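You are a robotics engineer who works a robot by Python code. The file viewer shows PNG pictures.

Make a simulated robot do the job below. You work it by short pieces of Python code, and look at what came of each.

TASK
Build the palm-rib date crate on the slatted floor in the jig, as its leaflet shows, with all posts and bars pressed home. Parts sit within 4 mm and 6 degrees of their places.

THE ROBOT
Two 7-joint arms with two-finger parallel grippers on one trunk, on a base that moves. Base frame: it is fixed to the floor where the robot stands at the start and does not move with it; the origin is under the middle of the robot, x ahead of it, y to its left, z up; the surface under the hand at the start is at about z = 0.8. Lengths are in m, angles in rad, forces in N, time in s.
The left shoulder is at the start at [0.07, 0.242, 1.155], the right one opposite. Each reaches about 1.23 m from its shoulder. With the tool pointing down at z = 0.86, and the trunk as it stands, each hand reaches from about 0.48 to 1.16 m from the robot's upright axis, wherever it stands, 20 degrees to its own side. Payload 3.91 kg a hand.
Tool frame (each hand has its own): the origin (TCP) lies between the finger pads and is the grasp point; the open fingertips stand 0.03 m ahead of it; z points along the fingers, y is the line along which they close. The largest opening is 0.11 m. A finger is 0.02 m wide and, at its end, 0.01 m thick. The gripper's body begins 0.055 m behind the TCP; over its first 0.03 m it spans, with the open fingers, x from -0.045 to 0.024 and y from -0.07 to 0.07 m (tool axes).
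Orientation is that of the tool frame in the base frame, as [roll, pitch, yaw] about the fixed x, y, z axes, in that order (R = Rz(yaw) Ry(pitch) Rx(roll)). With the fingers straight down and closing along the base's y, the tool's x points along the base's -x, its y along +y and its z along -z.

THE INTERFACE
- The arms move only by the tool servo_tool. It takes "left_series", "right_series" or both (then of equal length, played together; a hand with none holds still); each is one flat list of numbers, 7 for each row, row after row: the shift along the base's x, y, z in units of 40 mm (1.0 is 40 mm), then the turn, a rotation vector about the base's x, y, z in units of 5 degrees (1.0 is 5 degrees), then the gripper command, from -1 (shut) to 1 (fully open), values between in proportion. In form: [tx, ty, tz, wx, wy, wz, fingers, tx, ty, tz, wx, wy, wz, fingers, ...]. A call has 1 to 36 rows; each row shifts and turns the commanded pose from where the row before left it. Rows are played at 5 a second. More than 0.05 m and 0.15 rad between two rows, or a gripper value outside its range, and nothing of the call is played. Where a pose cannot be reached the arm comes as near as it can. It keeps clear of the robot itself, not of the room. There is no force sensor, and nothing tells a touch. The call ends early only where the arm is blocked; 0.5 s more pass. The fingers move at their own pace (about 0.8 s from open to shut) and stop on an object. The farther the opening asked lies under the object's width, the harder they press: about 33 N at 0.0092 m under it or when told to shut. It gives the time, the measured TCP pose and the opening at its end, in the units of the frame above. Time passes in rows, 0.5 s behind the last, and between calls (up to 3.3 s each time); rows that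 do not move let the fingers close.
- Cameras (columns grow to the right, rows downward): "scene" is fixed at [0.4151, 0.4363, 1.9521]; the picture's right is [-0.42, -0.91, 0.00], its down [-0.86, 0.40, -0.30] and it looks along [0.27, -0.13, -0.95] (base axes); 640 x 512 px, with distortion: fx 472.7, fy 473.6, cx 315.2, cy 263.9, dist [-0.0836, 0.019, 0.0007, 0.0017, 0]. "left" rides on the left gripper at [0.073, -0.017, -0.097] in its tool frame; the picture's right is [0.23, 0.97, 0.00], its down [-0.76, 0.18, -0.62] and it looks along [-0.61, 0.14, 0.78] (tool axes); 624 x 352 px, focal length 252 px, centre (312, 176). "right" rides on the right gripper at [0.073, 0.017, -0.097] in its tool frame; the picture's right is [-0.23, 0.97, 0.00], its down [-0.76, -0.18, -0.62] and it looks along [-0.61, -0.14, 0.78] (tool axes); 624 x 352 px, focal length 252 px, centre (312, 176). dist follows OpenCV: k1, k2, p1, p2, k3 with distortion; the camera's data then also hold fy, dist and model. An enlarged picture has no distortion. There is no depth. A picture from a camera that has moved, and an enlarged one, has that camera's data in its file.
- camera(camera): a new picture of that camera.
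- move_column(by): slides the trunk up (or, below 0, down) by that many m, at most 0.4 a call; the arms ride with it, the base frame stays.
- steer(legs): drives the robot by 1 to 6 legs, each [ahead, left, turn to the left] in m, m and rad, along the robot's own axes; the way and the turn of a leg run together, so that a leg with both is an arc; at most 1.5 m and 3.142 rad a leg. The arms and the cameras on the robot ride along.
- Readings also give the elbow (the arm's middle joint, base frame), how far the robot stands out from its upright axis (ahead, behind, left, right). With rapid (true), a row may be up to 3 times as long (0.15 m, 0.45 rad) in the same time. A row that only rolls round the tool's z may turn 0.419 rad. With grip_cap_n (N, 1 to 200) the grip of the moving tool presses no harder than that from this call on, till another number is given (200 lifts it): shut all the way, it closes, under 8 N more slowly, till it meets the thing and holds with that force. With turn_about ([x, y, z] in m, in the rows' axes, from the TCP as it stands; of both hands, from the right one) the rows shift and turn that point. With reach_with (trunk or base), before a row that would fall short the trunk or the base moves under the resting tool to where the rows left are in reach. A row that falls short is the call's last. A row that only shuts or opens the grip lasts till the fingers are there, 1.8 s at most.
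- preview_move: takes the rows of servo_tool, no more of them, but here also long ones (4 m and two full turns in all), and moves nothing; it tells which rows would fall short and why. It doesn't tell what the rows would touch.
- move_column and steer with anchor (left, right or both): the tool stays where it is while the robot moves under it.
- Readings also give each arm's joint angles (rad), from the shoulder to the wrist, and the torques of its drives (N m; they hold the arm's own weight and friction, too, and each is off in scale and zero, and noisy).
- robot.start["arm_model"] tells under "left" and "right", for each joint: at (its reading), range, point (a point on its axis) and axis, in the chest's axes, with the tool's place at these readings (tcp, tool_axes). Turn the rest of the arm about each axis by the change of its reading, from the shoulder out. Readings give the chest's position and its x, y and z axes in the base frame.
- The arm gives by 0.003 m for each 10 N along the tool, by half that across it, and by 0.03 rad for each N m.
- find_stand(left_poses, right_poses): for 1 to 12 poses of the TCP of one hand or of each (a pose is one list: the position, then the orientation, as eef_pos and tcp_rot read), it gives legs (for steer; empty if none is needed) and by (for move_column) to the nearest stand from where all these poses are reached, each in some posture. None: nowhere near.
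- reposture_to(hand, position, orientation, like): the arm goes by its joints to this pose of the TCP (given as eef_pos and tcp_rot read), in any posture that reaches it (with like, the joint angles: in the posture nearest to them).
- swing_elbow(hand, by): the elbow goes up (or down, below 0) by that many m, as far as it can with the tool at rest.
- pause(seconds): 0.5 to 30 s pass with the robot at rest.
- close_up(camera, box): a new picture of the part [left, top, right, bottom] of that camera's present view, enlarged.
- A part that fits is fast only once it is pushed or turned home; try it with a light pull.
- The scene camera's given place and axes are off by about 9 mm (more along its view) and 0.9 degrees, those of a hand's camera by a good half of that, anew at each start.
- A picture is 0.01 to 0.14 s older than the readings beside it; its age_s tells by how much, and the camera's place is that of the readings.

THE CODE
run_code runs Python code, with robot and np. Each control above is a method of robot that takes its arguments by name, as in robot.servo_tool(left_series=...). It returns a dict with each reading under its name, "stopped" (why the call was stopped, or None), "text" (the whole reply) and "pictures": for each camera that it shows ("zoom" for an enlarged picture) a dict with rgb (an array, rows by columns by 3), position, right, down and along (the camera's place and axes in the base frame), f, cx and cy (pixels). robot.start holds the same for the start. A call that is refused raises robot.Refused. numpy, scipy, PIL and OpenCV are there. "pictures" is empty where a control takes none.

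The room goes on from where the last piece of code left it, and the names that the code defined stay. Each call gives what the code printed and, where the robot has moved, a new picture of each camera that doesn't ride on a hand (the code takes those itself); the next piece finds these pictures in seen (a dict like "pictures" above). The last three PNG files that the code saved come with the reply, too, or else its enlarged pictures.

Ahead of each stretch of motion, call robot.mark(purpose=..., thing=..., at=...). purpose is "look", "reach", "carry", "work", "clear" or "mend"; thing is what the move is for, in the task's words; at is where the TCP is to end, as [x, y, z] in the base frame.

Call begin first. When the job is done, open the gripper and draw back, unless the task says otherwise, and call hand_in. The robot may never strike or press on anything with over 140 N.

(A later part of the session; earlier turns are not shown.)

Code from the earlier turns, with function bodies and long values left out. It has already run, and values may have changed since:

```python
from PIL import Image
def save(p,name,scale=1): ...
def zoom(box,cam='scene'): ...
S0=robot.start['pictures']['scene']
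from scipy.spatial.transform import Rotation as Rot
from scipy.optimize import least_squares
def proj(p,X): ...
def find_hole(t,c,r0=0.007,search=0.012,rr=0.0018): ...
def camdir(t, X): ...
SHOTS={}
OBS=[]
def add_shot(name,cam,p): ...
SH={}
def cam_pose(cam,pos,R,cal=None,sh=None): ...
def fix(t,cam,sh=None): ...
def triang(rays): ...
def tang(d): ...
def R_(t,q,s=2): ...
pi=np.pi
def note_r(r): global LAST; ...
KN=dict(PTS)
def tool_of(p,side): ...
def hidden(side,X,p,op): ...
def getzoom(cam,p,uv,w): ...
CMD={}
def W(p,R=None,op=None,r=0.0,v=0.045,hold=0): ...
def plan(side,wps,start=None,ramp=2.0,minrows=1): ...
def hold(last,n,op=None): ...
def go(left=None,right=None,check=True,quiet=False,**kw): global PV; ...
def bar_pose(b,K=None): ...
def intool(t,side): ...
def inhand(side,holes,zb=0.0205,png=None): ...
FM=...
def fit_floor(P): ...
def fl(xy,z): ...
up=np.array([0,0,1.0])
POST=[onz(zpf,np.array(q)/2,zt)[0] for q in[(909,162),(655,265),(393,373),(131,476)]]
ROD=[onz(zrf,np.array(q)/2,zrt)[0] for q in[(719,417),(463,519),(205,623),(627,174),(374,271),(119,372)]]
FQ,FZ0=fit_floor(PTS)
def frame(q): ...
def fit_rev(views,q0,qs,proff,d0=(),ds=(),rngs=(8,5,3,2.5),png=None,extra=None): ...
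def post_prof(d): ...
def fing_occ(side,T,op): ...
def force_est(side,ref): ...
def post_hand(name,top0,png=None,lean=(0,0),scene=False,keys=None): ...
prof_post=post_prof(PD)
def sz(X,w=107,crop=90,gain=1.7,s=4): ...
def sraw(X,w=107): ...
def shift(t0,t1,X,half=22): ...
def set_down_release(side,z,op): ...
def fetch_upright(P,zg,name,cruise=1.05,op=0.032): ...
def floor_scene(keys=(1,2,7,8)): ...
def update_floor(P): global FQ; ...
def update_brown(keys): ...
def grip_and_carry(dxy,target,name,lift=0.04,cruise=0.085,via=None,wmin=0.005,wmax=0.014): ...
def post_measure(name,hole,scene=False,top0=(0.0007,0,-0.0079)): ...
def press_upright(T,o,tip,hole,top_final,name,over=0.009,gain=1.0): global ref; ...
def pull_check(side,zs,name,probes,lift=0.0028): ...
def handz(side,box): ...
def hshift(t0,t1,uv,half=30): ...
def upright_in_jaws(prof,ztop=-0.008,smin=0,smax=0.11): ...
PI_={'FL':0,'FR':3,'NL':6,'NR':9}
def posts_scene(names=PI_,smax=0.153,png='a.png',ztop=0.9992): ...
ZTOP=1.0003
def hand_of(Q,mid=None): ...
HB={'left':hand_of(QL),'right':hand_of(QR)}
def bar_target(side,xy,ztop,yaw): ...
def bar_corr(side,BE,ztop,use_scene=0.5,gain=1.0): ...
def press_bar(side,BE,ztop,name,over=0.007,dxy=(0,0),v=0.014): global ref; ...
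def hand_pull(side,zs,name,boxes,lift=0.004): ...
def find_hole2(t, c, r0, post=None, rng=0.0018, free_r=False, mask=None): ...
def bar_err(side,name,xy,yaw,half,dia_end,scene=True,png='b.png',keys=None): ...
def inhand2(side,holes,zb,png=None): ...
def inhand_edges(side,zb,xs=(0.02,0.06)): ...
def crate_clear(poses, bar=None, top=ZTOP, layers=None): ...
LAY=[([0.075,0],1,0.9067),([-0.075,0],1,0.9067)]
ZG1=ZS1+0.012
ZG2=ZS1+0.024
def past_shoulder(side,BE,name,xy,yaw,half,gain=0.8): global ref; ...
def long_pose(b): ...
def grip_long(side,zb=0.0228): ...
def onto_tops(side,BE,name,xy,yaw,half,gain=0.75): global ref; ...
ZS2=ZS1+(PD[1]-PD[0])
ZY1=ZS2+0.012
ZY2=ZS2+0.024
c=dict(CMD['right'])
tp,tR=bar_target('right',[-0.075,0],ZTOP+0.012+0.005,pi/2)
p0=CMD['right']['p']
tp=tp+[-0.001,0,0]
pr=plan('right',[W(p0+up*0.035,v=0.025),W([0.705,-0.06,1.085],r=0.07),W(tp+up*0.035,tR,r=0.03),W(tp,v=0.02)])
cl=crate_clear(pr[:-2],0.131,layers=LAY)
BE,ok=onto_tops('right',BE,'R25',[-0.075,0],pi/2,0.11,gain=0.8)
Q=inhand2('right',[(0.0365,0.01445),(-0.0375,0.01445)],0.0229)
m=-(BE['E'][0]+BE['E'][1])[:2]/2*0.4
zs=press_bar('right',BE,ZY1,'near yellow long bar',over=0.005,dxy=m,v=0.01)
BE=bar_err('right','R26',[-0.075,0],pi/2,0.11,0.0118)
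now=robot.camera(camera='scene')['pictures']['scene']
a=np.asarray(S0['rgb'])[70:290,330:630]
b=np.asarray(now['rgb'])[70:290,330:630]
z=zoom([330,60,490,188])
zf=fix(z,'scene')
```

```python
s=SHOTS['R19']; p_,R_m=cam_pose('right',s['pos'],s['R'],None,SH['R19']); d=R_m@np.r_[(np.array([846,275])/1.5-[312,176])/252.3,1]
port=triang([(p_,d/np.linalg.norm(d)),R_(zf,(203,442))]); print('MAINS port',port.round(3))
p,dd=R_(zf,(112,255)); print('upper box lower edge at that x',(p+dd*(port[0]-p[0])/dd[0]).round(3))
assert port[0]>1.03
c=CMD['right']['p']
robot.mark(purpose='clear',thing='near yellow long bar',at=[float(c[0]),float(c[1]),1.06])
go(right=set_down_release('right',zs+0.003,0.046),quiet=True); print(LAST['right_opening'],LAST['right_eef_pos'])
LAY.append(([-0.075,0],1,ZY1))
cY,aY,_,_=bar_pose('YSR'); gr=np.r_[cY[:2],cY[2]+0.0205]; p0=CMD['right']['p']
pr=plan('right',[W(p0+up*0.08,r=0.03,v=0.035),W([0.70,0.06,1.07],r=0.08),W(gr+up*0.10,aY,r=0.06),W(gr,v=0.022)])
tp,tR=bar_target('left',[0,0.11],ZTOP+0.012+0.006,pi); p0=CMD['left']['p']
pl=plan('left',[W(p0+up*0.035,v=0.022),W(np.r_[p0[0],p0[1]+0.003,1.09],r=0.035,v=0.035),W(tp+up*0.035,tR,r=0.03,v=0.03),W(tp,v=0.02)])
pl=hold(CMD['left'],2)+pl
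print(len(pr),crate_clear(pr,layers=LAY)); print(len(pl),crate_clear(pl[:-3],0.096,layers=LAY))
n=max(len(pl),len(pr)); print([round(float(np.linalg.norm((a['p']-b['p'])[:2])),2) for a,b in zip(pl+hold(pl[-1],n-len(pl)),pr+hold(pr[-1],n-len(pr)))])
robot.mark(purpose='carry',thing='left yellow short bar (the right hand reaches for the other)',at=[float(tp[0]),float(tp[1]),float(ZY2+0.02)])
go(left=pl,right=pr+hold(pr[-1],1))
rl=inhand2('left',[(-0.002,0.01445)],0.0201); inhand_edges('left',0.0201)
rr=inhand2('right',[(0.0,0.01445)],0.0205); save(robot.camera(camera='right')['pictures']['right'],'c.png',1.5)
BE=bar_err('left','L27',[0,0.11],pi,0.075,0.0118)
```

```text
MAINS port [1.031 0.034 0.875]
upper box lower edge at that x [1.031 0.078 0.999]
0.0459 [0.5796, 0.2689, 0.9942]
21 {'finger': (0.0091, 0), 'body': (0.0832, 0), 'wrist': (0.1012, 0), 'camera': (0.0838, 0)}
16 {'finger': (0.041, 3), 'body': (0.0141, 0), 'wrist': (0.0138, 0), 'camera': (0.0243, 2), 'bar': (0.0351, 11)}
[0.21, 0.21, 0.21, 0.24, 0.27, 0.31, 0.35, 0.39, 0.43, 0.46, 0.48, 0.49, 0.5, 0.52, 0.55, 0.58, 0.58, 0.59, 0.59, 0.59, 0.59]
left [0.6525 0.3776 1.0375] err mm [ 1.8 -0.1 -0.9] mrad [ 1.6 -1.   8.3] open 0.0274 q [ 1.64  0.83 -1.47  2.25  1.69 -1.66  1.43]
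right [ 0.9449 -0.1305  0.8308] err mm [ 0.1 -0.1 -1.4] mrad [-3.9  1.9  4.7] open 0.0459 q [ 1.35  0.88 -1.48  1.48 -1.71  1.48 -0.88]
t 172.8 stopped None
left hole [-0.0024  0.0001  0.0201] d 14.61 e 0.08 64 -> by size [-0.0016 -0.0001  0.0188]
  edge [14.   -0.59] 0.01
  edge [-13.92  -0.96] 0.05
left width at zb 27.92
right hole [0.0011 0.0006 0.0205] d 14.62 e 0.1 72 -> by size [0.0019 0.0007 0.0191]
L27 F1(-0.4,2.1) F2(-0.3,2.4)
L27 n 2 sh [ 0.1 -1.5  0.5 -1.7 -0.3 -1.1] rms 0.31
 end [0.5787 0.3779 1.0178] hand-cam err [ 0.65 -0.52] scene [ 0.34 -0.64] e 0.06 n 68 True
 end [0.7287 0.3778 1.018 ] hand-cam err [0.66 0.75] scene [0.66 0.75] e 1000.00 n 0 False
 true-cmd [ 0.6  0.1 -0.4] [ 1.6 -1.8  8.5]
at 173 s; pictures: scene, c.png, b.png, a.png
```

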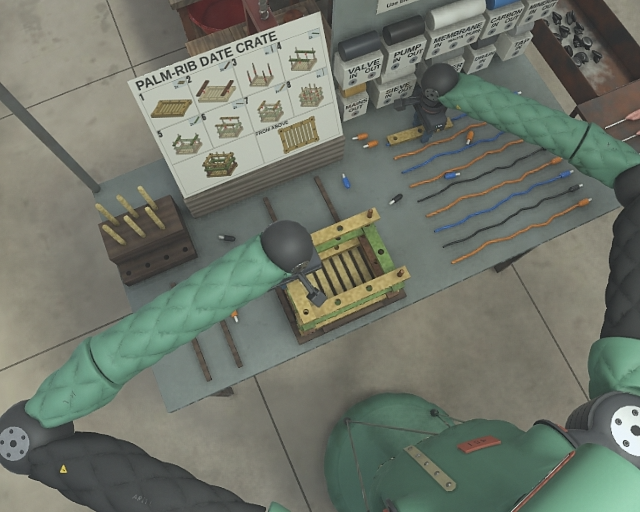

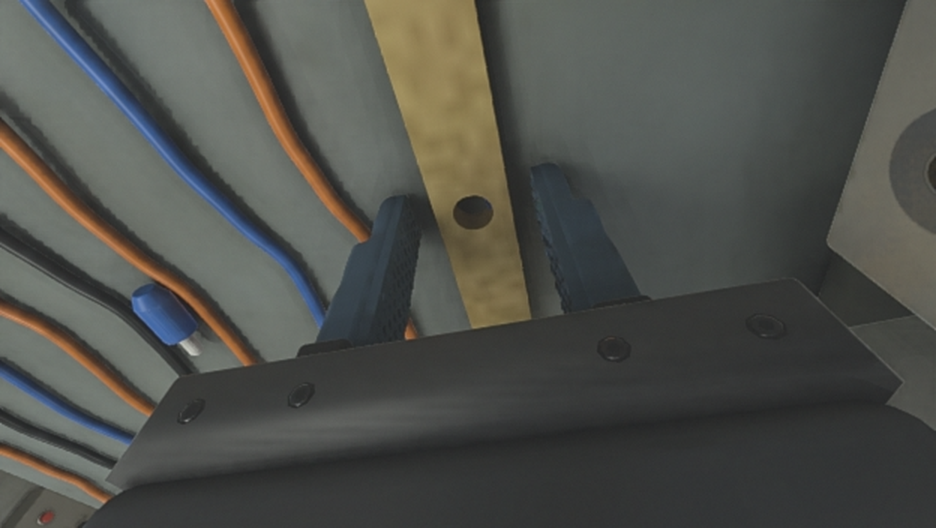

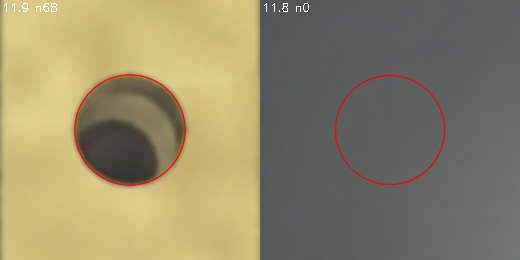

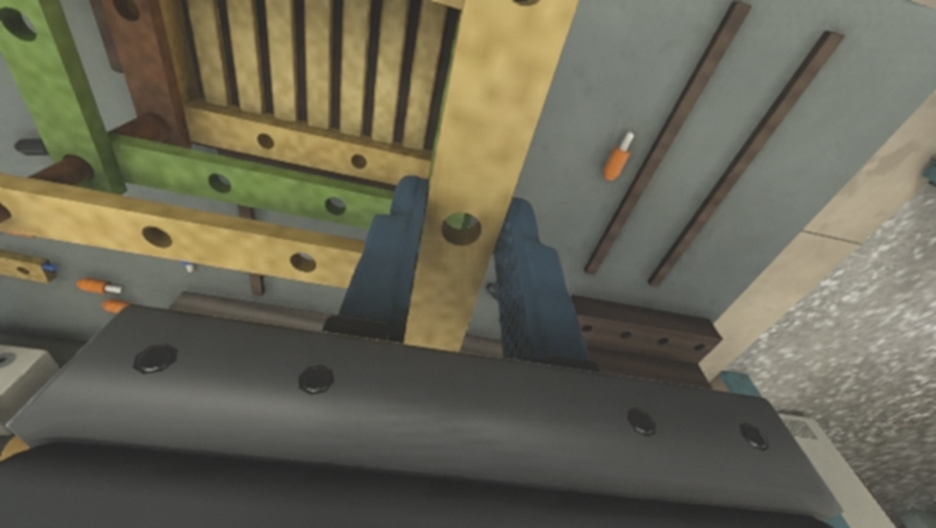

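```python
BE,ok=onto_tops('left',BE,'L28',[0,0.11],pi,0.075,gain=0.7)
rl=inhand2('left',[(-0.002,0.01445)],0.0201)
assert ok and abs(rl[0][0]+0.0018)<0.0015
c=CMD['left']['p']; zs=c[2]+ZY2-BE['ztop']; xy=c[:2]-(BE['E'][0]+BE['E'][1])[:2]/2*0.4; ref=LAST['left_joint torques']
pl=plan('left',[W(np.r_[xy,zs+0.004],v=0.01),W(np.r_[xy,zs-0.005],v=0.005)],ramp=1.5); pl+=hold(pl[-1],1)
robot.mark(purpose='work',thing='left yellow short bar: slide down and press home',at=[float(xy[0]),float(xy[1]),float(zs)])
go(left=pl,right=hold(CMD['right'],len(pl),0.0)); print('F',force_est('left',ref),'z-seat mm',round((LAST['left_eef_pos'][2]-zs)*1000,1))
BE=bar_err('left','L29',[0,0.11],pi,0.075,0.0118); print('bar top above seat mm',(BE['ztop']-ZY2)*1000)
rl=inhand2('left',[(-0.002,0.01445)],0.0201)
rr=inhand2('right',[(0.001,0.01445)],0.0198); inhand_edges('right',0.0198)
```

```text
corr mm [-0.51 -0.14] yaw mrad -8.5
left [0.6509 0.3771 1.0258] err mm [ 0.5 -0.5 -0. ] mrad [ 2.6 -1.   5. ] open 0.0274 q [ 1.62  0.83 -1.48  2.25  1.66 -1.65  1.42]
right [ 0.9449 -0.1307  0.8306] err mm [ 0.1 -0.3 -1.6] mrad [-3.9  1.9  4.7] open 0.0459 q [ 1.35  0.88 -1.48  1.48 -1.71  1.48 -0.88]
t 174.3 stopped None
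F [-0.9  0.3  0.1]
L28 F1(0.6,-0.3) F2(0.6,-0.4) BR_1(0.6,-0.2)
L28 n 3 sh [-0.5  0.3  0.1  0.1  0.7  0. ] rms 0.19
 end [0.5778 0.3781 1.0055] hand-cam err [-0.26 -0.32] scene [-0.42 -0.56] e 0.04 n 66 True
 end [0.7278 0.3764 1.0058] hand-cam err [-0.26 -0.67] scene [-0.26 -0.67] e 1000.00 n 0 False
 true-cmd [ 0.1 -0.5 -0.1] [ 3.3 -1.8  3.6]
bar bottom below post tops mm 6.7 tilt change mrad 1.7
left hole [-0.0024  0.0001  0.0201] d 14.59 e 0.09 62 -> by size [-0.0017 -0.0001  0.019 ]
left [0.6505 0.3791 0.9998] err mm [0.  1.3 3.4] mrad [3.6 3.  4. ] open 0.0274 q [ 1.58  0.83 -1.5   2.26  1.62 -1.63  1.42]
right [ 0.9454 -0.1305  0.8319] err mm [ 0.6 -0.1 -0.3] mrad [-0.6  4.7 -2.3] open 0.0272 q [ 1.35  0.87 -1.48  1.48 -1.71  1.48 -0.88]
t 175.7 stopped None
F [-1.8 -2.8 -7.7] z-seat mm -1.6
L29 F1(-1.2,0.9) F2(-1.2,0.9) BR_1(-0.9,1.0)
L29 n 3 sh [ 0.8 -0.6  0.3 -0.4 -1.1 -0.4] rms 0.24
 end [0.5771 0.3785 0.9815] hand-cam err [-0.97  0.08] scene [-0.85 -0.09] e 0.07 n 35 True
 end [0.7271 0.3769 0.9813] hand-cam err [-0.97 -0.24] scene [-0.97 -0.24] e 1000.00 n 0 False
 true-cmd [-0.7 -0.2  5.1] [3.3 1.1 3.8]
bar top above seat mm 0.20102812078359733
left hole [-0.0024  0.0001  0.0201] d 14.58 e 0.09 64 -> by size [-0.0017 -0.      0.0191]
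right hole [ 0.0009 -0.      0.0198] d 14.57 e 0.1 57 -> by size [0.0015 0.0001 0.0188]
  edge [13.84 -0.21] 0.04
  edge [-13.99  -2.01] 0.02
right width at zb 27.83
at 176 s; pictures: scene, b.png, a.png
```

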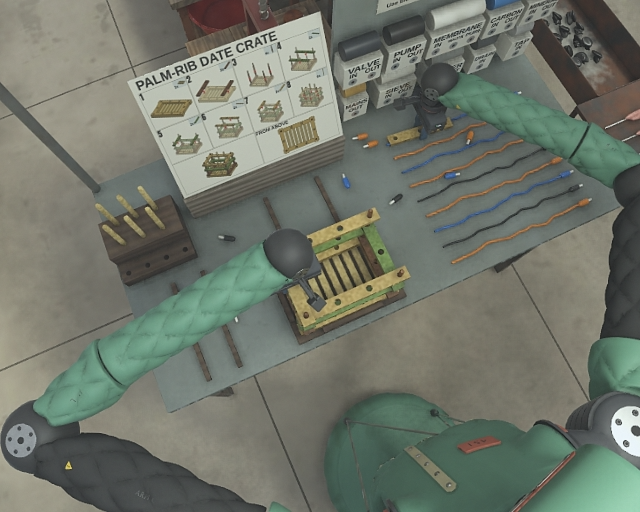

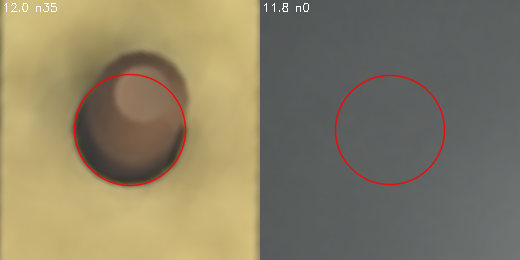

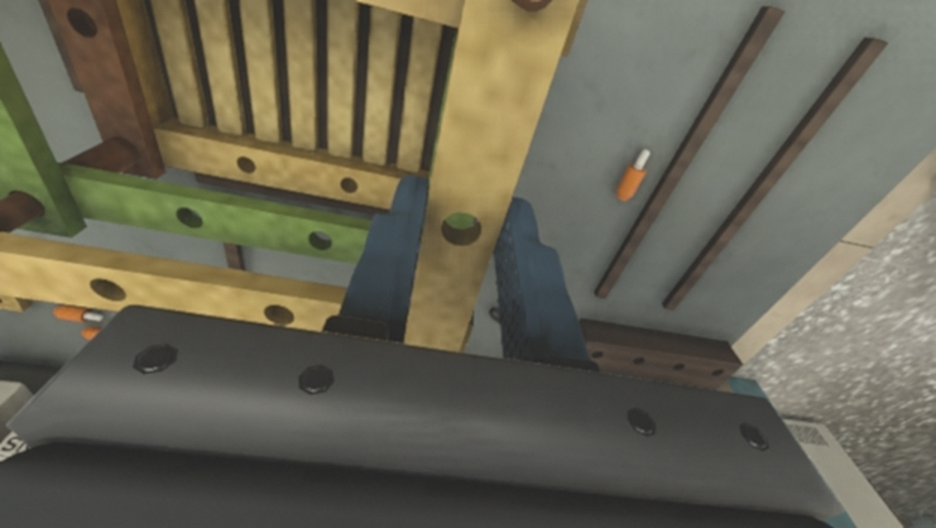

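```python
HB['right']=dict(c=np.array([0.0011,0.0,0.0195]),dy=-0.001)
c=CMD['left']['p']
robot.mark(purpose='clear',thing='left yellow short bar',at=[float(c[0]),float(c[1]),1.06])
pl=plan('left',[W([c[0]+0.0006,c[1],zs-0.0003],v=0.005)],ramp=1)
go(left=pl+hold(pl[-1],1)+hold(pl[-1],1,0.044),quiet=True); print(LAST['left_opening'],LAST['left_eef_pos'])
LAY.append(([0,0.11],0,ZY2))
gp=np.r_[ROD[0][:2],1.0045]+[0,-0.0005,0]; p0=CMD['left']['p']
pl=plan('left',[W(p0+up*0.085,r=0.035,v=0.035),W([gp[0],gp[1],1.075],pi,0.032,r=0.035),W(gp,v=0.025)])
tp,tR=bar_target('right',[0,-0.11],ZTOP+0.012+0.007,pi); p0=CMD['right']['p']
pr=plan('right',[W(p0+up*0.035,v=0.02),W([0.905,-0.10,0.97],pi/2+0.1,r=0.05),W([0.78,0.02,1.09],pi-0.55,r=0.08),W(tp+up*0.04,tR,r=0.035),W(tp,v=0.02)])
print(len(pl),crate_clear(pl,layers=LAY)); cl=crate_clear(pr[:-2],0.096,layers=LAY); print(len(pr),cl); assert cl['bar'][0]>0.01
robot.mark(purpose='carry',thing='right yellow short bar (the left hand reaches for the first thin upright bar)',at=[float(tp[0]),float(tp[1]),float(ZY2+0.02)])
go(left=pl,right=pr)
KN.pop(('YSR',0),None);KN.pop(('YSR',1),None);KN.pop(('YSR',2),None)
rr=inhand2('right',[(0.001,0.01445)],0.0198); inhand_edges('right',0.0198)
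BE=bar_err('right','R27',[0,-0.11],pi,0.075,0.0118)
z=zoom([215,40,425,250],'left'); save({'rgb':np.clip(np.asarray(z['rgb'])*1.5,0,255)},'c.png',2)
```

```text
0.0444 [0.6515, 0.3773, 1.0011]
15 {'finger': (0.0079, 0), 'body': (0.0667, 0), 'wrist': (0.092, 0), 'camera': (0.0892, 0)}
19 {'finger': (0.0522, 13), 'body': (0.1112, 15), 'wrist': (0.1396, 15), 'camera': (0.1379, 15), 'bar': (0.0179, 15)}
left [0.9342 0.6012 1.0039] err mm [-0.1 -0.3 -0.6] mrad [-2.6  3.  -2.6] open 0.0326 q [ 1.58  0.88 -1.5   1.56  1.57 -1.65  0.68]
right [0.6521 0.1571 1.0373] err mm [-0.1 -0.6 -1.5] mrad [-2.6 -5.  -0.9] open 0.0272 q [ 1.57  0.75 -1.39  2.23 -1.47  1.72 -1.65]
t 181.7 stopped None
right hole [0.001  0.     0.0198] d 14.54 e 0.08 57 -> by size [0.0014 0.0001 0.0191]
  edge [13.85  0.27] 0.05
  edge [-13.97  -2.28] 0.03
right width at zb 27.82
R27 F1(-1.4,-0.3) F2(-1.4,-0.1)
R27 n 2 sh [ 0.8  0.   0.4  0.2 -1.2 -0.3] rms 0.12
 end [0.5759 0.1568 1.019 ] hand-cam err [-0.19 -1.58] scene [-0.04 -1.84] e 0.06 n 65 True
 end [0.7259 0.1555 1.0197] hand-cam err [-0.19 -1.64] scene [-0.08 -1.48] e 0.10 n 72 True
 true-cmd [-0.3 -1.6  0.1] [-1.3 -4.2 -0.4]
at 182 s; pictures: scene, b.png, a.png, c.png
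```

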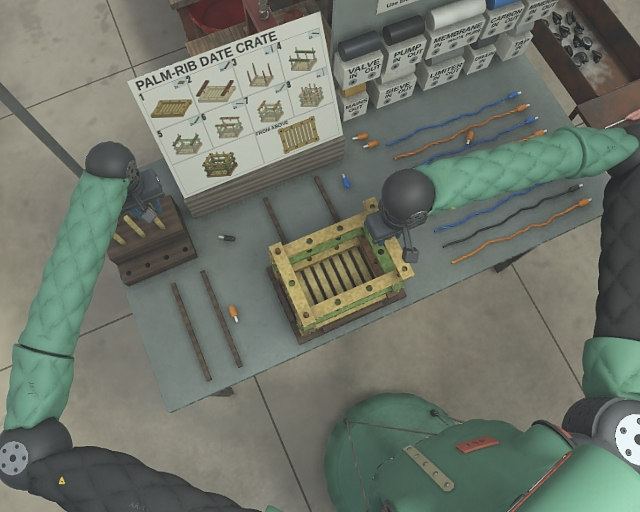

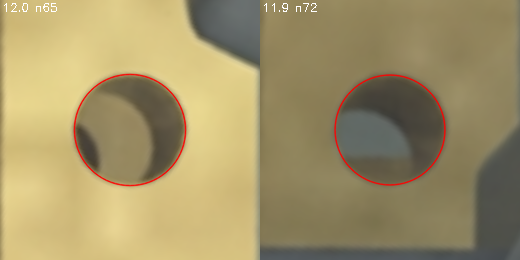

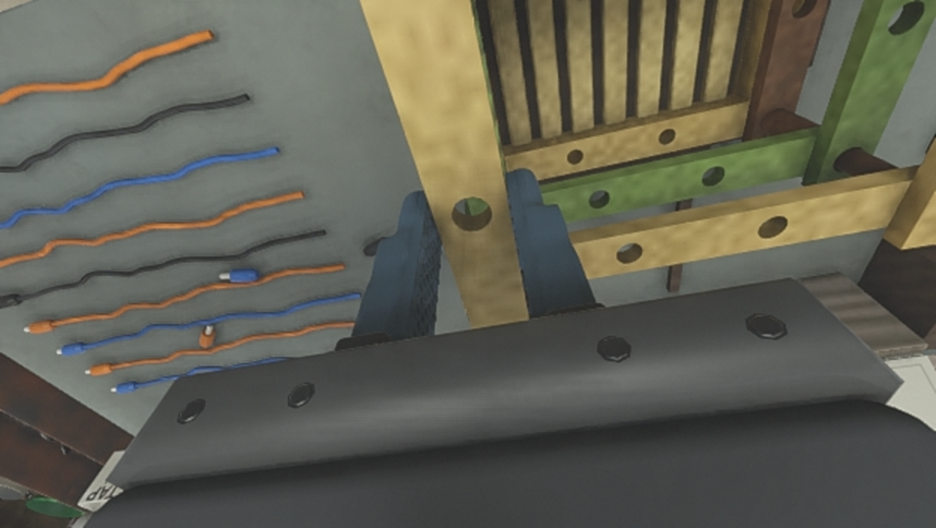

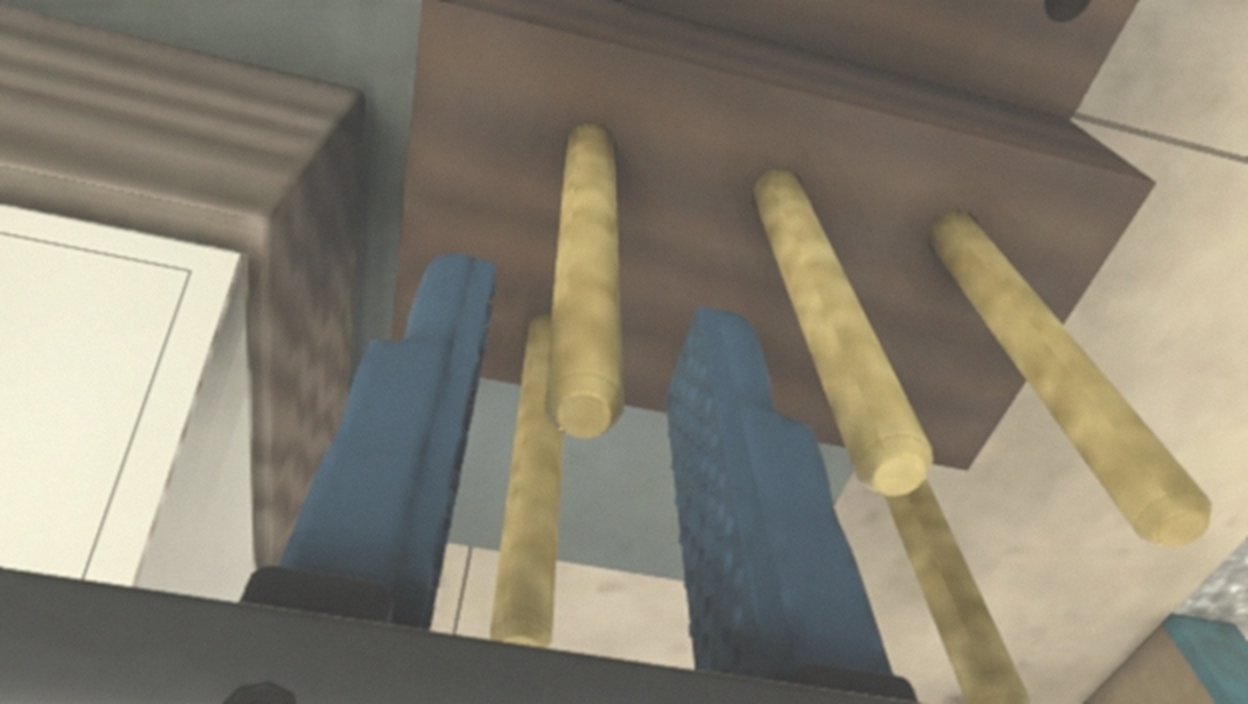

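```python
BE,ok=onto_tops('right',BE,'R28',[0,-0.11],pi,0.075,gain=0.75)
rr=inhand2('right',[(0.001,0.01445)],0.0198)
assert ok and abs(rr[0][0]-0.0014)<0.0015
m=-(BE['E'][0]+BE['E'][1])[:2]/2*0.4
zs=press_bar('right',BE,ZY2,'right yellow short bar',over=0.005,dxy=m,v=0.01)
BE=bar_err('right','R29',[0,-0.11],pi,0.075,0.0118); print('bar top above seat mm',(BE['ztop']-ZY2)*1000)
rr=inhand2('right',[(0.001,0.01445)],0.0198)
def rod_prof(d):
    L,r,ch,dr=d; return [(0,r-dr),(ch,r),(L-ch,r),(L,r-dr)]
RD=np.array([0.1948,0.006,0.004,0.002])
Vw=[intool(zoom(b,'left'),'left') for b in([270,80,374,139],[265,125,369,184])]; Fl=np.diag([1,-1,-1.0])
for t in Vw: t.update({k:Fl@t[k] for k in('position','right','down','along')})
x,sd,e=fit_rev([(t,0,0.108,None) for t in Vw],[0,0,-0.0055,0,0],[0.002,0.003,0.001,0.01,0.01],rod_prof,RD,[1e-5,0.0003,0.001,0.0005],png='c.png',rngs=(24,12,6,4,2.5))
print((x*1000).round(2),(sd*1000).round(2),e)
```

```text
corr mm [0.17 1.51] yaw mrad -1.6
left [0.9342 0.6014 1.0039] err mm [-0.1 -0.1 -0.6] mrad [-2.6  3.  -0.6] open 0.0326 q [ 1.58  0.88 -1.5   1.56  1.57 -1.65  0.68]
right [0.6525 0.1584 1.0245] err mm [ 0.1 -0.5 -0.2] mrad [-2.6 -5.   1.3] open 0.0272 q [ 1.55  0.75 -1.4   2.23 -1.5   1.7  -1.65]
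t 183.1 stopped None
F [ 1.1 -3.1 -1. ]
R28 F1(-0.8,1.6) F2(-0.8,1.5)
R28 n 2 sh [ 0.6 -1.1 -0.  -1.2 -0.7 -1. ] rms 0.13
 end [0.5767 0.1584 1.0041] hand-cam err [ 0.55 -0.05] scene [ 0.84 -0.19] e 0.05 n 66 True
 end [0.7267 0.1572 1.0048] hand-cam err [0.55 0.09] scene [0.59 0.28] e 0.07 n 72 True
 true-cmd [ 0.3 -1.1 -0.8] [-2.1 -4.7  2.1]
bar bottom below post tops mm 7.8 tilt change mrad 0.9
right hole [ 0.001  -0.      0.0198] d 14.55 e 0.08 56 -> by size [0.0015 0.0001 0.019 ]
left [0.934  0.6015 1.004 ] err mm [-0.3  0.  -0.5] mrad [-2.6  3.  -0.6] open 0.0326 q [ 1.58  0.88 -1.5   1.56  1.57 -1.65  0.68]
right [0.6524 0.1572 1.0013] err mm [ 0.3 -1.7  4.8] mrad [-2.6 -5.   0.3] open 0.0272 q [ 1.52  0.75 -1.42  2.23 -1.54  1.69 -1.65]
t 184.6 stopped None
F [ -1.8   2.1 -11.8] z-seat mm -0.2
R29 F1(-0.4,1.1) F2(-0.4,1.2)
R29 n 2 sh [ 0.2 -1.1  0.2 -0.6 -0.3 -0.6] rms 0.31
 end [0.5773 0.1583 0.9813] hand-cam err [ 1.13 -0.09] scene [ 0.9  -0.31] e 0.04 n 11 False
 end [0.7273 0.157  0.9817] hand-cam err [ 1.13 -0.07] scene [ 1.08 -0.02] e 0.13 n 22 False
 true-cmd [ 1.2 -1.1  4.5] [-3.3 -2.9  1.3]
bar top above seat mm 0.30753187790000247
right hole [ 0.001  -0.      0.0198] d 14.54 e 0.09 57 -> by size [0.0014 0.0001 0.0191]
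[  0.42   0.35  -5.62   2.53  -1.41 194.8    5.98   3.01   2.01] [0.66 0.14 0.92 4.51 1.03 0.01 0.06 0.11 0.05] 0.1435447939262131
at 185 s; pictures: scene, b.png, a.png, c.png
```

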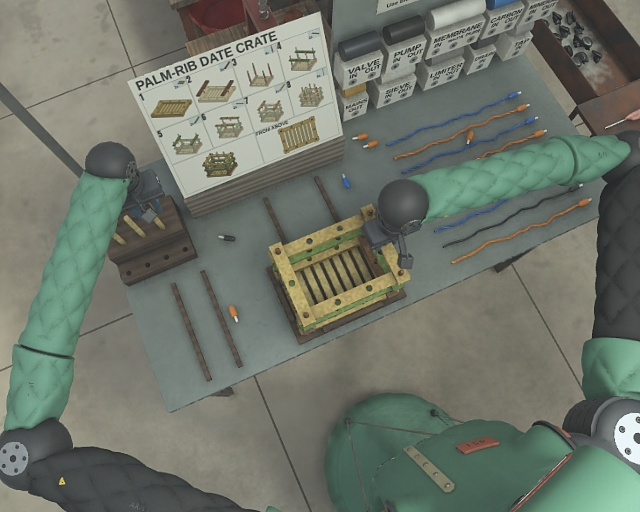

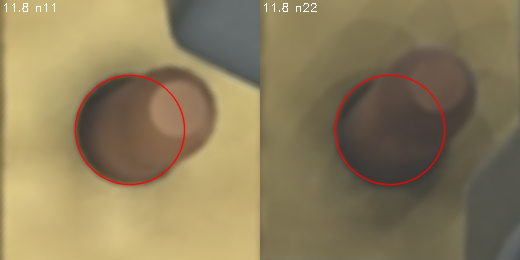

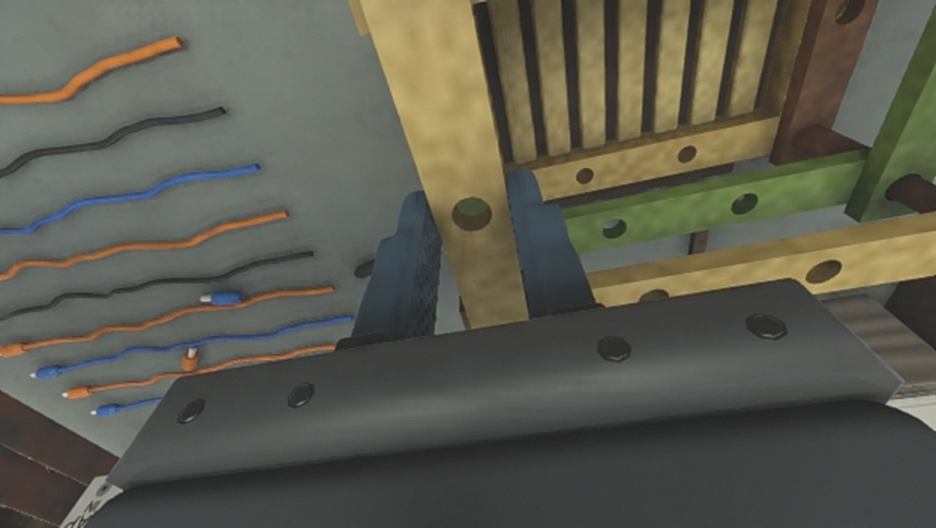

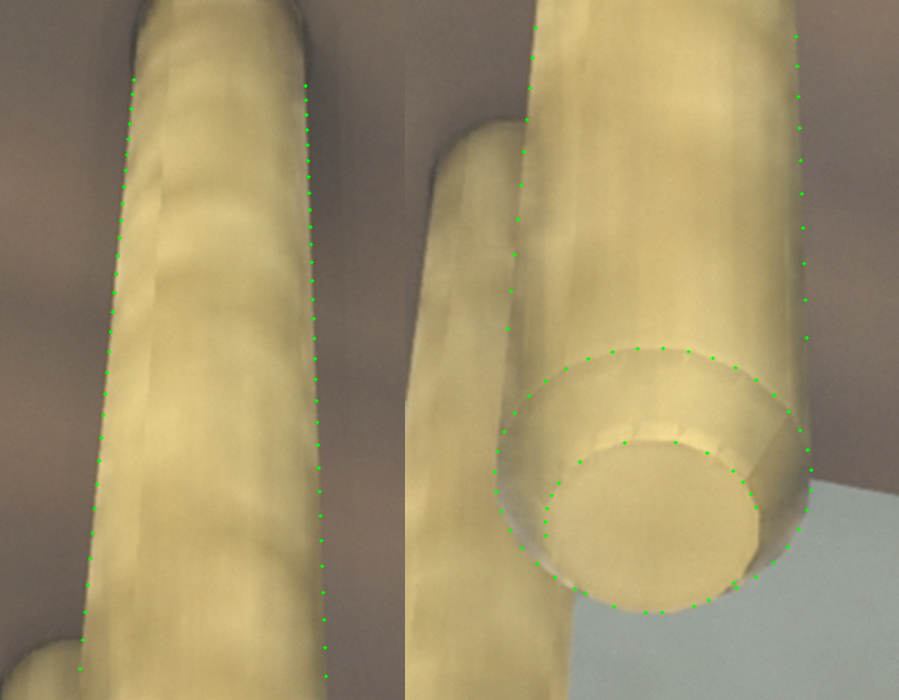

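```python
RD=np.array([0.1948,0.006,0.003,0.002])
c=CMD['right']['p']
pr=plan('right',[W([c[0]-0.0006,c[1],zs-0.0003],v=0.005)],ramp=1); pr=pr+hold(pr[-1],1)+hold(pr[-1],3,0.046)
robot.mark(purpose='clear',thing='right yellow short bar (the left hand grips the first thin upright bar)',at=[0.60,-0.14,1.09])
go(right=pr,left=hold(CMD['left'],len(pr),0.0),quiet=True); print(LAST['right_opening'],LAST['left_opening']); assert 0.008<LAST['left_opening']<0.014 and LAST['right_opening']>0.042
LAY.append(([0,-0.11],0,ZY2))
def top_z(i): return ZY2 if i in(4,5) else ZY1
def rod_path(i,ztool_top,cruise=1.225):
    target=fl(FM[i],top_z(i)+0.008+RD[0]+ztool_top); p0=CMD['left']['p']; d=target[:2]-p0[:2]; d/=np.linalg.norm(d)
    pl=plan('left',[W(p0+up*0.09,v=0.03),W(np.r_[p0[:2],1.13],r=0.03,v=0.04),W(np.r_[p0[:2]+d*0.13,cruise],r=0.06),W(np.r_[target[:2],cruise],pi,r=0.022),W(target,v=0.02)])
    return pl,target
pl,target=rod_path(2,0.0056,1.215)
p0=CMD['right']['p']; pr=plan('right',[W(p0+up*0.075,r=0.035,v=0.035),W([0.60,-0.14,1.09],op=0.08)])
print(len(pl),len(pr),crate_clear(pr,layers=LAY)); print([np.round(q['p'],3).tolist() for q in pl])
robot.mark(purpose='carry',thing='first thin upright bar',at=[float(target[0]),float(target[1]),1.015])
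go(left=pl,right=pr)
save(robot.camera(camera='left')['pictures']['left'],'a.png',2)
z=zoom([265,190,435,326]); save(z,'b.png',2)
```

```text
0.0463 0.0103
18 11 {'finger': (0.0079, 0), 'body': (0.0657, 0), 'wrist': (0.0924, 0), 'camera': (0.0892, 0)}
[[0.934, 0.601, 1.012], [0.934, 0.601, 1.033], [0.934, 0.601, 1.062], [0.934, 0.601, 1.091], [0.932, 0.598, 1.127], [0.916, 0.569, 1.154], [0.899, 0.538, 1.178], [0.88, 0.505, 1.199], [0.86, 0.469, 1.211], [0.839, 0.432, 1.215], [0.818, 0.394, 1.215], [0.797, 0.357, 1.215], [0.776, 0.319, 1.215], [0.755, 0.281, 1.215], [0.734, 0.244, 1.214], [0.727, 0.23, 1.197], [0.727, 0.23, 1.182], [0.727, 0.23, 1.178]]
left [0.7263 0.2323 1.1768] err mm [-0.5  2.2 -0.8] mrad [-1.6  5.   7.6] open 0.0103 q [ 1.84  0.5  -1.46  1.89  1.87 -1.71  1.44]
right [ 0.6    -0.138   1.0877] err mm [ 0.   2.  -2.3] mrad [ 0.6  3.  -2.7] open 0.0803 q [ 1.56  1.36 -1.25  2.31 -1.37  1.79 -2.16]
t 191.2 stopped None
at 191 s; pictures: scene, a.png, b.png
```

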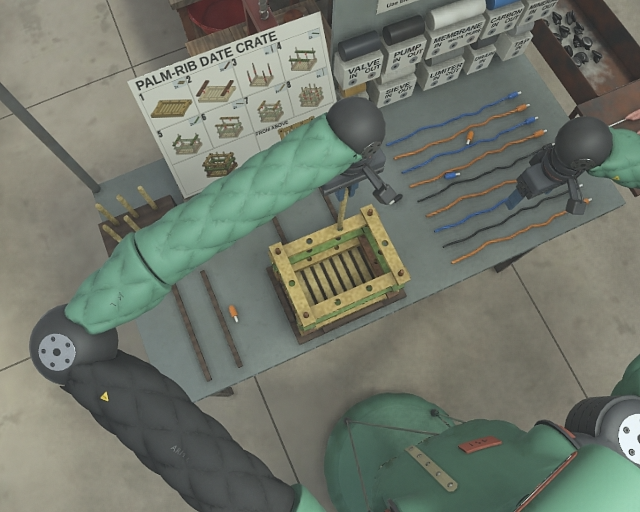

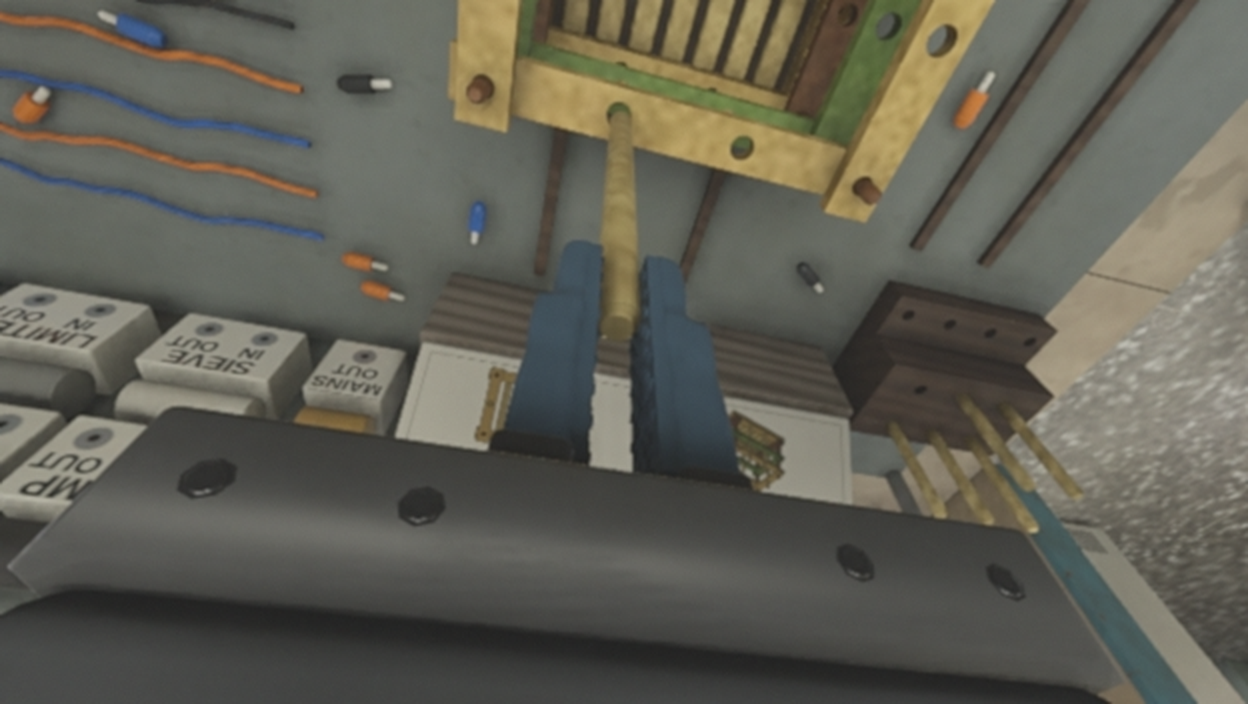

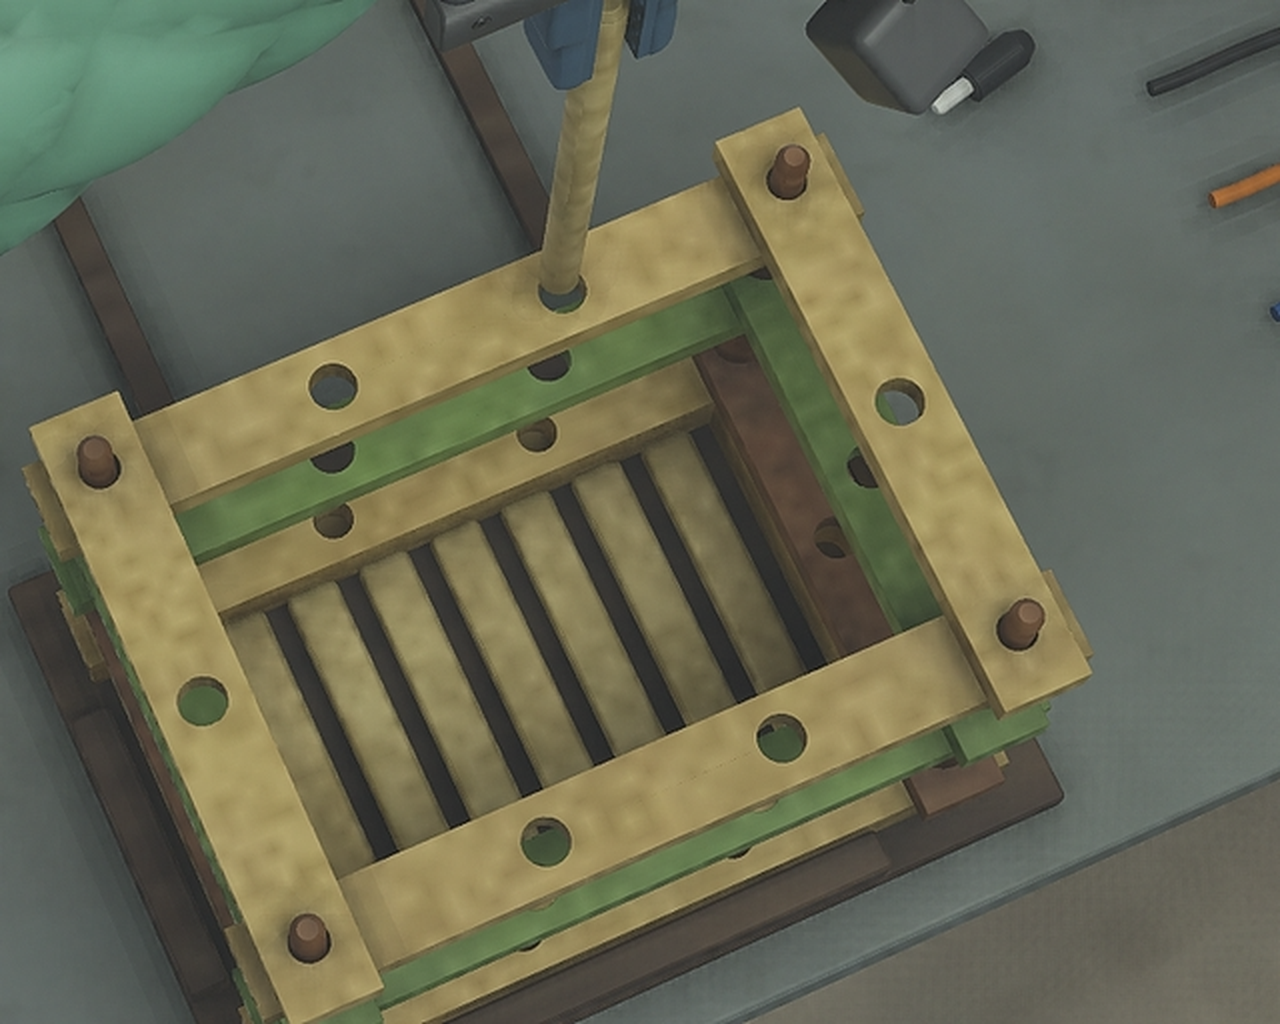

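```python
KN.clear(); RAD={}
def crate_scene(done=(),quiet=False):
    # posts give the floor's place; top holes are measured one by one
    global FQ
    P={}
    for n,i in PI_.items():
        X=fl(FM[i],ZTOP); t=fix(sraw(X),'scene')
        x,sd,e=fit_rev([(t,0,0.012,None)],np.r_[X,0,0],[0.003,0.003,0.00002,0.0005,0.0005],lambda d:prof_post,rngs=(6,4,3,2))
        if e<0.25 and np.linalg.norm(x[:2]-X[:2])<0.004 and sd[0]<0.0003: P['F',i]=x[:3]
    print('posts seen',[k[1] for k in P],[((v-fl(FM[k[1]],ZTOP))[:2]*1000).round(1).tolist() for k,v in P.items()])
    if len(P)>=3 or (len(P)==2): FQ,_=fit_floor(P)
    for i in(1,2,4,5,7,8):
        if i in done: KN.pop(('Y',i),None); continue
        X=fl(FM[i],top_z(i)); t=fix(sraw(X),'scene'); c,r,e,n=find_hole2(t,X,0.00722,rng=0.0028)
        good=e<0.00013 and n>=36
        if good: KN['Y',i]=c; RAD['Y',i]=0.00722; YOFF[i]=(c-X)[:2]
        elif i in YOFF: KN['Y',i]=X+np.r_[YOFF[i],0]; RAD['Y',i]=0.00722
        if not quiet: print(' Y',i,((c-X)[:2]*1000).round(2),round(e*1000,2),n,good)
YOFF={}
crate_scene()
for j in range(4):
    X=np.r_[POST[j][:2],0.8333]; t=fix(sraw(X),'scene'); c,r,e,g=find_hole(t,X,0.007,0.002); print('rack hole',((c-X)*1000).round(2),round(r*2000,2),round(e*1000,2))
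for i,z in((1,ZG1),(2,ZG1),(4,ZG2),(5,ZG2),(1,FZ0),(2,FZ0),(5,FZ0+0.012)):
    X=fl(FM[i],z); t=fix(sraw(X),'scene'); c,r,e,n=find_hole2(t,X,0.00725 if z>FZ0 else 0.00675,rng=0.002); print(' lower',i,round(z,3),((c-X)[:2]*1000).round(2),round(e*1000,2),n)
def look2(side,name,keys=None):
    p=robot.camera(camera=side)['pictures'][side]; pf=fix(p,side); H,Wd=p['rgb'].shape[:2]; add_shot(name,side,p); s=''
    tp,tR=tool_of(p,side); Rr=Rot.from_euler('xyz',LAST[side+'_tcp_rot']).as_matrix()
    for k in (keys or KN):
        X=KN[k]; dist=np.linalg.norm(X-pf['position'])
        if (X-pf['position'])@pf['along']<0.02: continue
        u,v=proj(pf,X)[0]; rp=0.006/dist*p['f']
        if not(rp<u<Wd-rp and rp<v<H-rp) or hidden(side,X,p,LAST[side+'_opening']): continue
        t=fix(getzoom(side,p,(u,v),130),side); c,r,e,n=find_hole2(t,X,RAD[k],rng=0.0035)
        if e<0.00016 and n>=30: OBS.append((name,k,camdir(t,c),0.00008/dist+0.00012)); s+=' %s%d(%.1f,%.1f)'%(k[0],k[1],*((c-X)[:2]*1000))
    print(name,s)
    # the prior is the mean of the camera's and the arm's reading
    sh0=np.r_[(np.array(LAST[side+'_eef_pos'])-tp)/2,Rot.from_matrix(Rr@tR.T).as_rotvec()/2]; S=SHOTS[name]; oo=[o for o in OBS if o[0]==name]
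    def f(sh):
        pp,R=cam_pose(side,S['pos'],S['R'],None,sh); e=[]
        for o in oo:
            d=(KN[o[1]]-pp)@R; e.append(tang(o[2])@d/np.linalg.norm(d)/(o[3]*1.5))
        return np.r_[np.ravel(e),(sh-sh0)/([0.0007]*3+[0.0015]*3)]
    r=least_squares(f,sh0,x_scale=0.001,loss='soft_l1',f_scale=2.0); SH[name]=r.x
    print(' sh',(r.x*1000).round(1),'rms',np.sqrt((r.fun[:-6]**2).mean()).round(2) if oo else None)
    return p,(tp+r.x[:3],Rot.from_rotvec(r.x[3:]).as_matrix()@tR)
def rod_measure(name,i,top0=(0.0004,0,0.0056),scene=True,freeL=False,smax=1):
    p,T=look2('left',name); oc=fing_occ('left',T,LAST['left_opening'])
    Vw=[fix(zoom(b,'left'),'left',SH[name]) for b in([265,35,369,94],[265,80,369,139],[262,125,366,184])]
    top=T[0]+T[1]@np.array(top0); ax=T[1][:,2]
    views=[(Vw[0],0.06,smax,oc),(Vw[1],0.03,min(0.07,smax),oc),(Vw[2],0,0.03,oc)]
    if scene: views.append((fix(sraw(top-up*0.15),'scene'),0.075,smax,None))
    x,sd,e=fit_rev(views,np.r_[top,ax[0],ax[1]],[0.0015,0.0005,0.001,0.01,0.004],lambda d:rod_prof([d[0],0.006,0.003,0.002]),[RD[0]],[0.004 if freeL else 1e-5],png='a.png',rngs=(16,10,5,3,2.5))
    im=Image.open('a.png'); im.resize((1400,int(im.height*1400/im.width))).save('a.png')
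    o,a,_,_=frame(x); tip=o+a*x[5]
    print('fit',(x*1000).round(1),(sd*1000).round(2),round(e,2),'top in tool',((o-T[0])@T[1]).round(4),'tip in tool',((tip-T[0])@T[1]).round(4)); print('axis-tip',((fl(FM[i],top_z(i))-tip)*1000).round(2),'true-cmd',((T[0]-CMD['left']['p'])*1000).round(1))
    return T,o,a,tip,x
T,o,a,tip,x=rod_measure('L30',2,freeL=True)
```

```text
posts seen [0, 3, 6, 9] [[0.1, 0.1], [0.1, -0.0], [0.0, 0.1], [0.1, 0.0]]
floor [ 0.6522  0.2678 -0.0086] res 6e-05 z 1.0003
 Y 1 [-0.46 -0.42] 0.06 72 True
 Y 2 [-0.46 -0.38] 0.07 39 True
 Y 4 [-0.11 -0.27] 0.07 72 True
 Y 5 [ 0.12 -0.12] 0.1 68 True
 Y 7 [ 0.89 -0.67] 0.06 72 True
 Y 8 [ 0.77 -0.79] 0.07 72 True
rack hole [-0.69 -3.6   0.  ] 11.49 1.05
rack hole [ 1.14 -2.13  0.  ] 12.9 1.22
rack hole [-4.18  2.27  0.  ] 10.03 1.44
rack hole [0.43 3.31 0.  ] 14.42 1.4
 lower 1 0.907 [0.07 0.24] 0.06 38
 lower 2 0.907 [0.27 0.15] 0.06 39
 lower 4 0.919 [0.5  2.09] 0.36 27
 lower 5 0.919 [ 0.29 -0.52] 0.11 20
 lower 1 0.834 [0.02 0.14] 0.06 46
 lower 2 0.834 [0.02 0.14] 0.05 47
 lower 5 0.846 [-0.52  0.99] 0.14 47
L30  Y1(-1.1,-0.3) Y2(-1.0,-0.6) Y4(-1.2,-0.1)
 sh [ 1.3  0.6 -0.9 -0.1  0.   0.4] rms 0.21
fit [ 7.2650e+02  2.3140e+02  1.1721e+03 -1.0000e-01 -1.4000e+00  2.0580e+02] [0.25 0.07 0.38 1.84 0.57 1.01] 0.34 top in tool [0.0006 0.0001 0.0058] tip in tool [-1.000e-04  2.000e-04  2.115e-01]
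axis-tip [ 0.32 -0.95  2.88] true-cmd [0.4 1.2 0.3]
at 191 s; pictures: a.png
```

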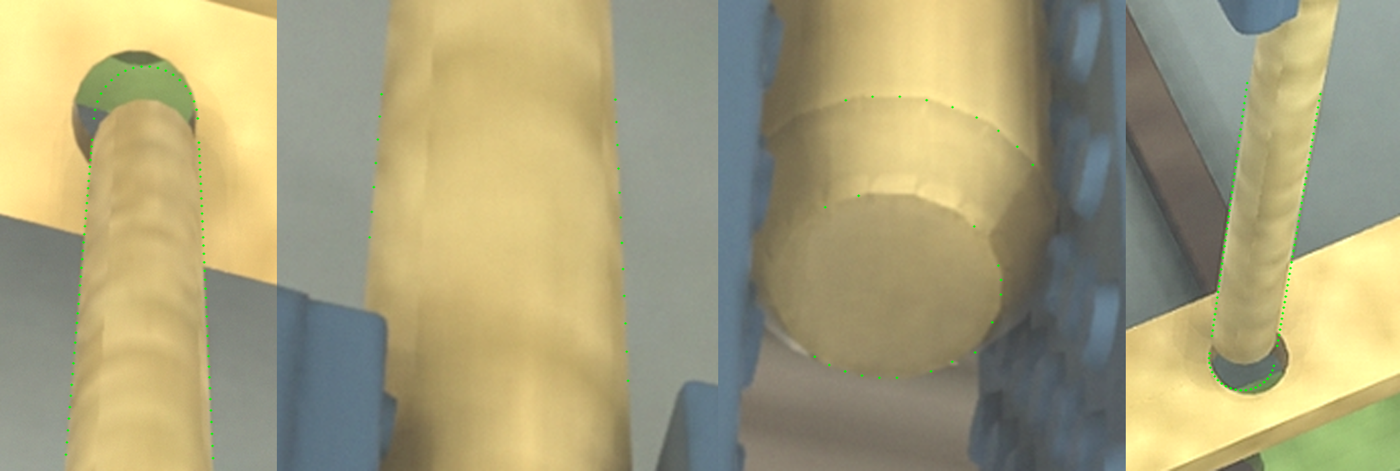

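```python
def rod_measure(name,i,top0=(0.0004,0,0.0056),scene=True,freeL=False,smax=1,Ls=None):
    p,T=look2('left',name); oc=fing_occ('left',T,LAST['left_opening'])
    Vw=[fix(zoom(b,'left'),'left',SH[name]) for b in([265,35,369,94],[265,80,369,139],[262,125,366,184])]
    top=T[0]+T[1]@np.array(top0); ax=T[1][:,2]
    def mk(sm):
        v=[(Vw[0],0.06,sm,oc),(Vw[1],0.03,min(0.07,sm),oc),(Vw[2],0,0.03,oc)]
        if scene: v.append((vs,0.06,sm,None))
        return v
    if scene: vs=fix(sraw(top-up*0.13),'scene')
    pf=lambda d:rod_prof([d[0],0.006,0.003,0.002]); q0=np.r_[top,ax[0],ax[1]]; qs=[0.0015,0.0005,0.001,0.01,0.004]
    x,sd,e=fit_rev(mk(min(smax,0.17)),q0,qs,pf,[RD[0]],[1e-5],rngs=(14,8,4,2.5),png='a.png')
    print(' shaft only',(x*1000).round(1),(sd*1000).round(2))
    if smax>0.17:
        for L in (Ls or [RD[0]]):
            x2,sd,e=fit_rev(mk(smax),x[:5],qs,pf,[L],[0.004 if freeL else 1e-5],png='a.png',rngs=(6,4,3,2.5)); print(' with tip',(x2*1000).round(1),(sd*1000).round(2),round(e,2))
        x=x2
    im=Image.open('a.png'); im.resize((1400,int(im.height*1400/im.width))).save('a.png')
    o,a,_,_=frame(x); tip=o+a*x[5]
    print('top in tool',((o-T[0])@T[1]).round(4),'tip in tool',((tip-T[0])@T[1]).round(4)); print('axis-tip',((fl(FM[i],top_z(i))-tip)*1000).round(2),'true-cmd',((T[0]-CMD['left']['p'])*1000).round(1))
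    return T,o,a,tip,x
T,o,a,tip,x=rod_measure('L31',2,freeL=True,Ls=[0.191,0.1948])
```

```text
L31  Y1(-1.1,-0.3) Y2(-1.0,-0.6) Y4(-1.2,-0.1)
 sh [ 1.3  0.6 -0.9 -0.1  0.   0.5] rms 0.2
 shaft only [ 7.2610e+02  2.3130e+02  1.1728e+03  4.0000e+00 -4.0000e-01  1.9480e+02] [0.25 0.08 0.37 2.11 0.67 0.01]
 with tip [7.2590e+02 2.3120e+02 1.1732e+03 5.9000e+00 1.0000e-01 1.9370e+02] [0.2  0.06 0.31 1.54 0.5  0.76] 0.31
 with tip [7.2580e+02 2.3120e+02 1.1731e+03 6.2000e+00 1.0000e-01 1.9390e+02] [0.21 0.07 0.31 1.55 0.52 0.75] 0.29
top in tool [ 0.0013 -0.0001  0.0047] tip in tool [-0.0006  0.0003  0.1986]
axis-tip [ -0.19  -1.07 -10.05] true-cmd [0.4 1.2 0.3]
at 191 s; pictures: a.png
```

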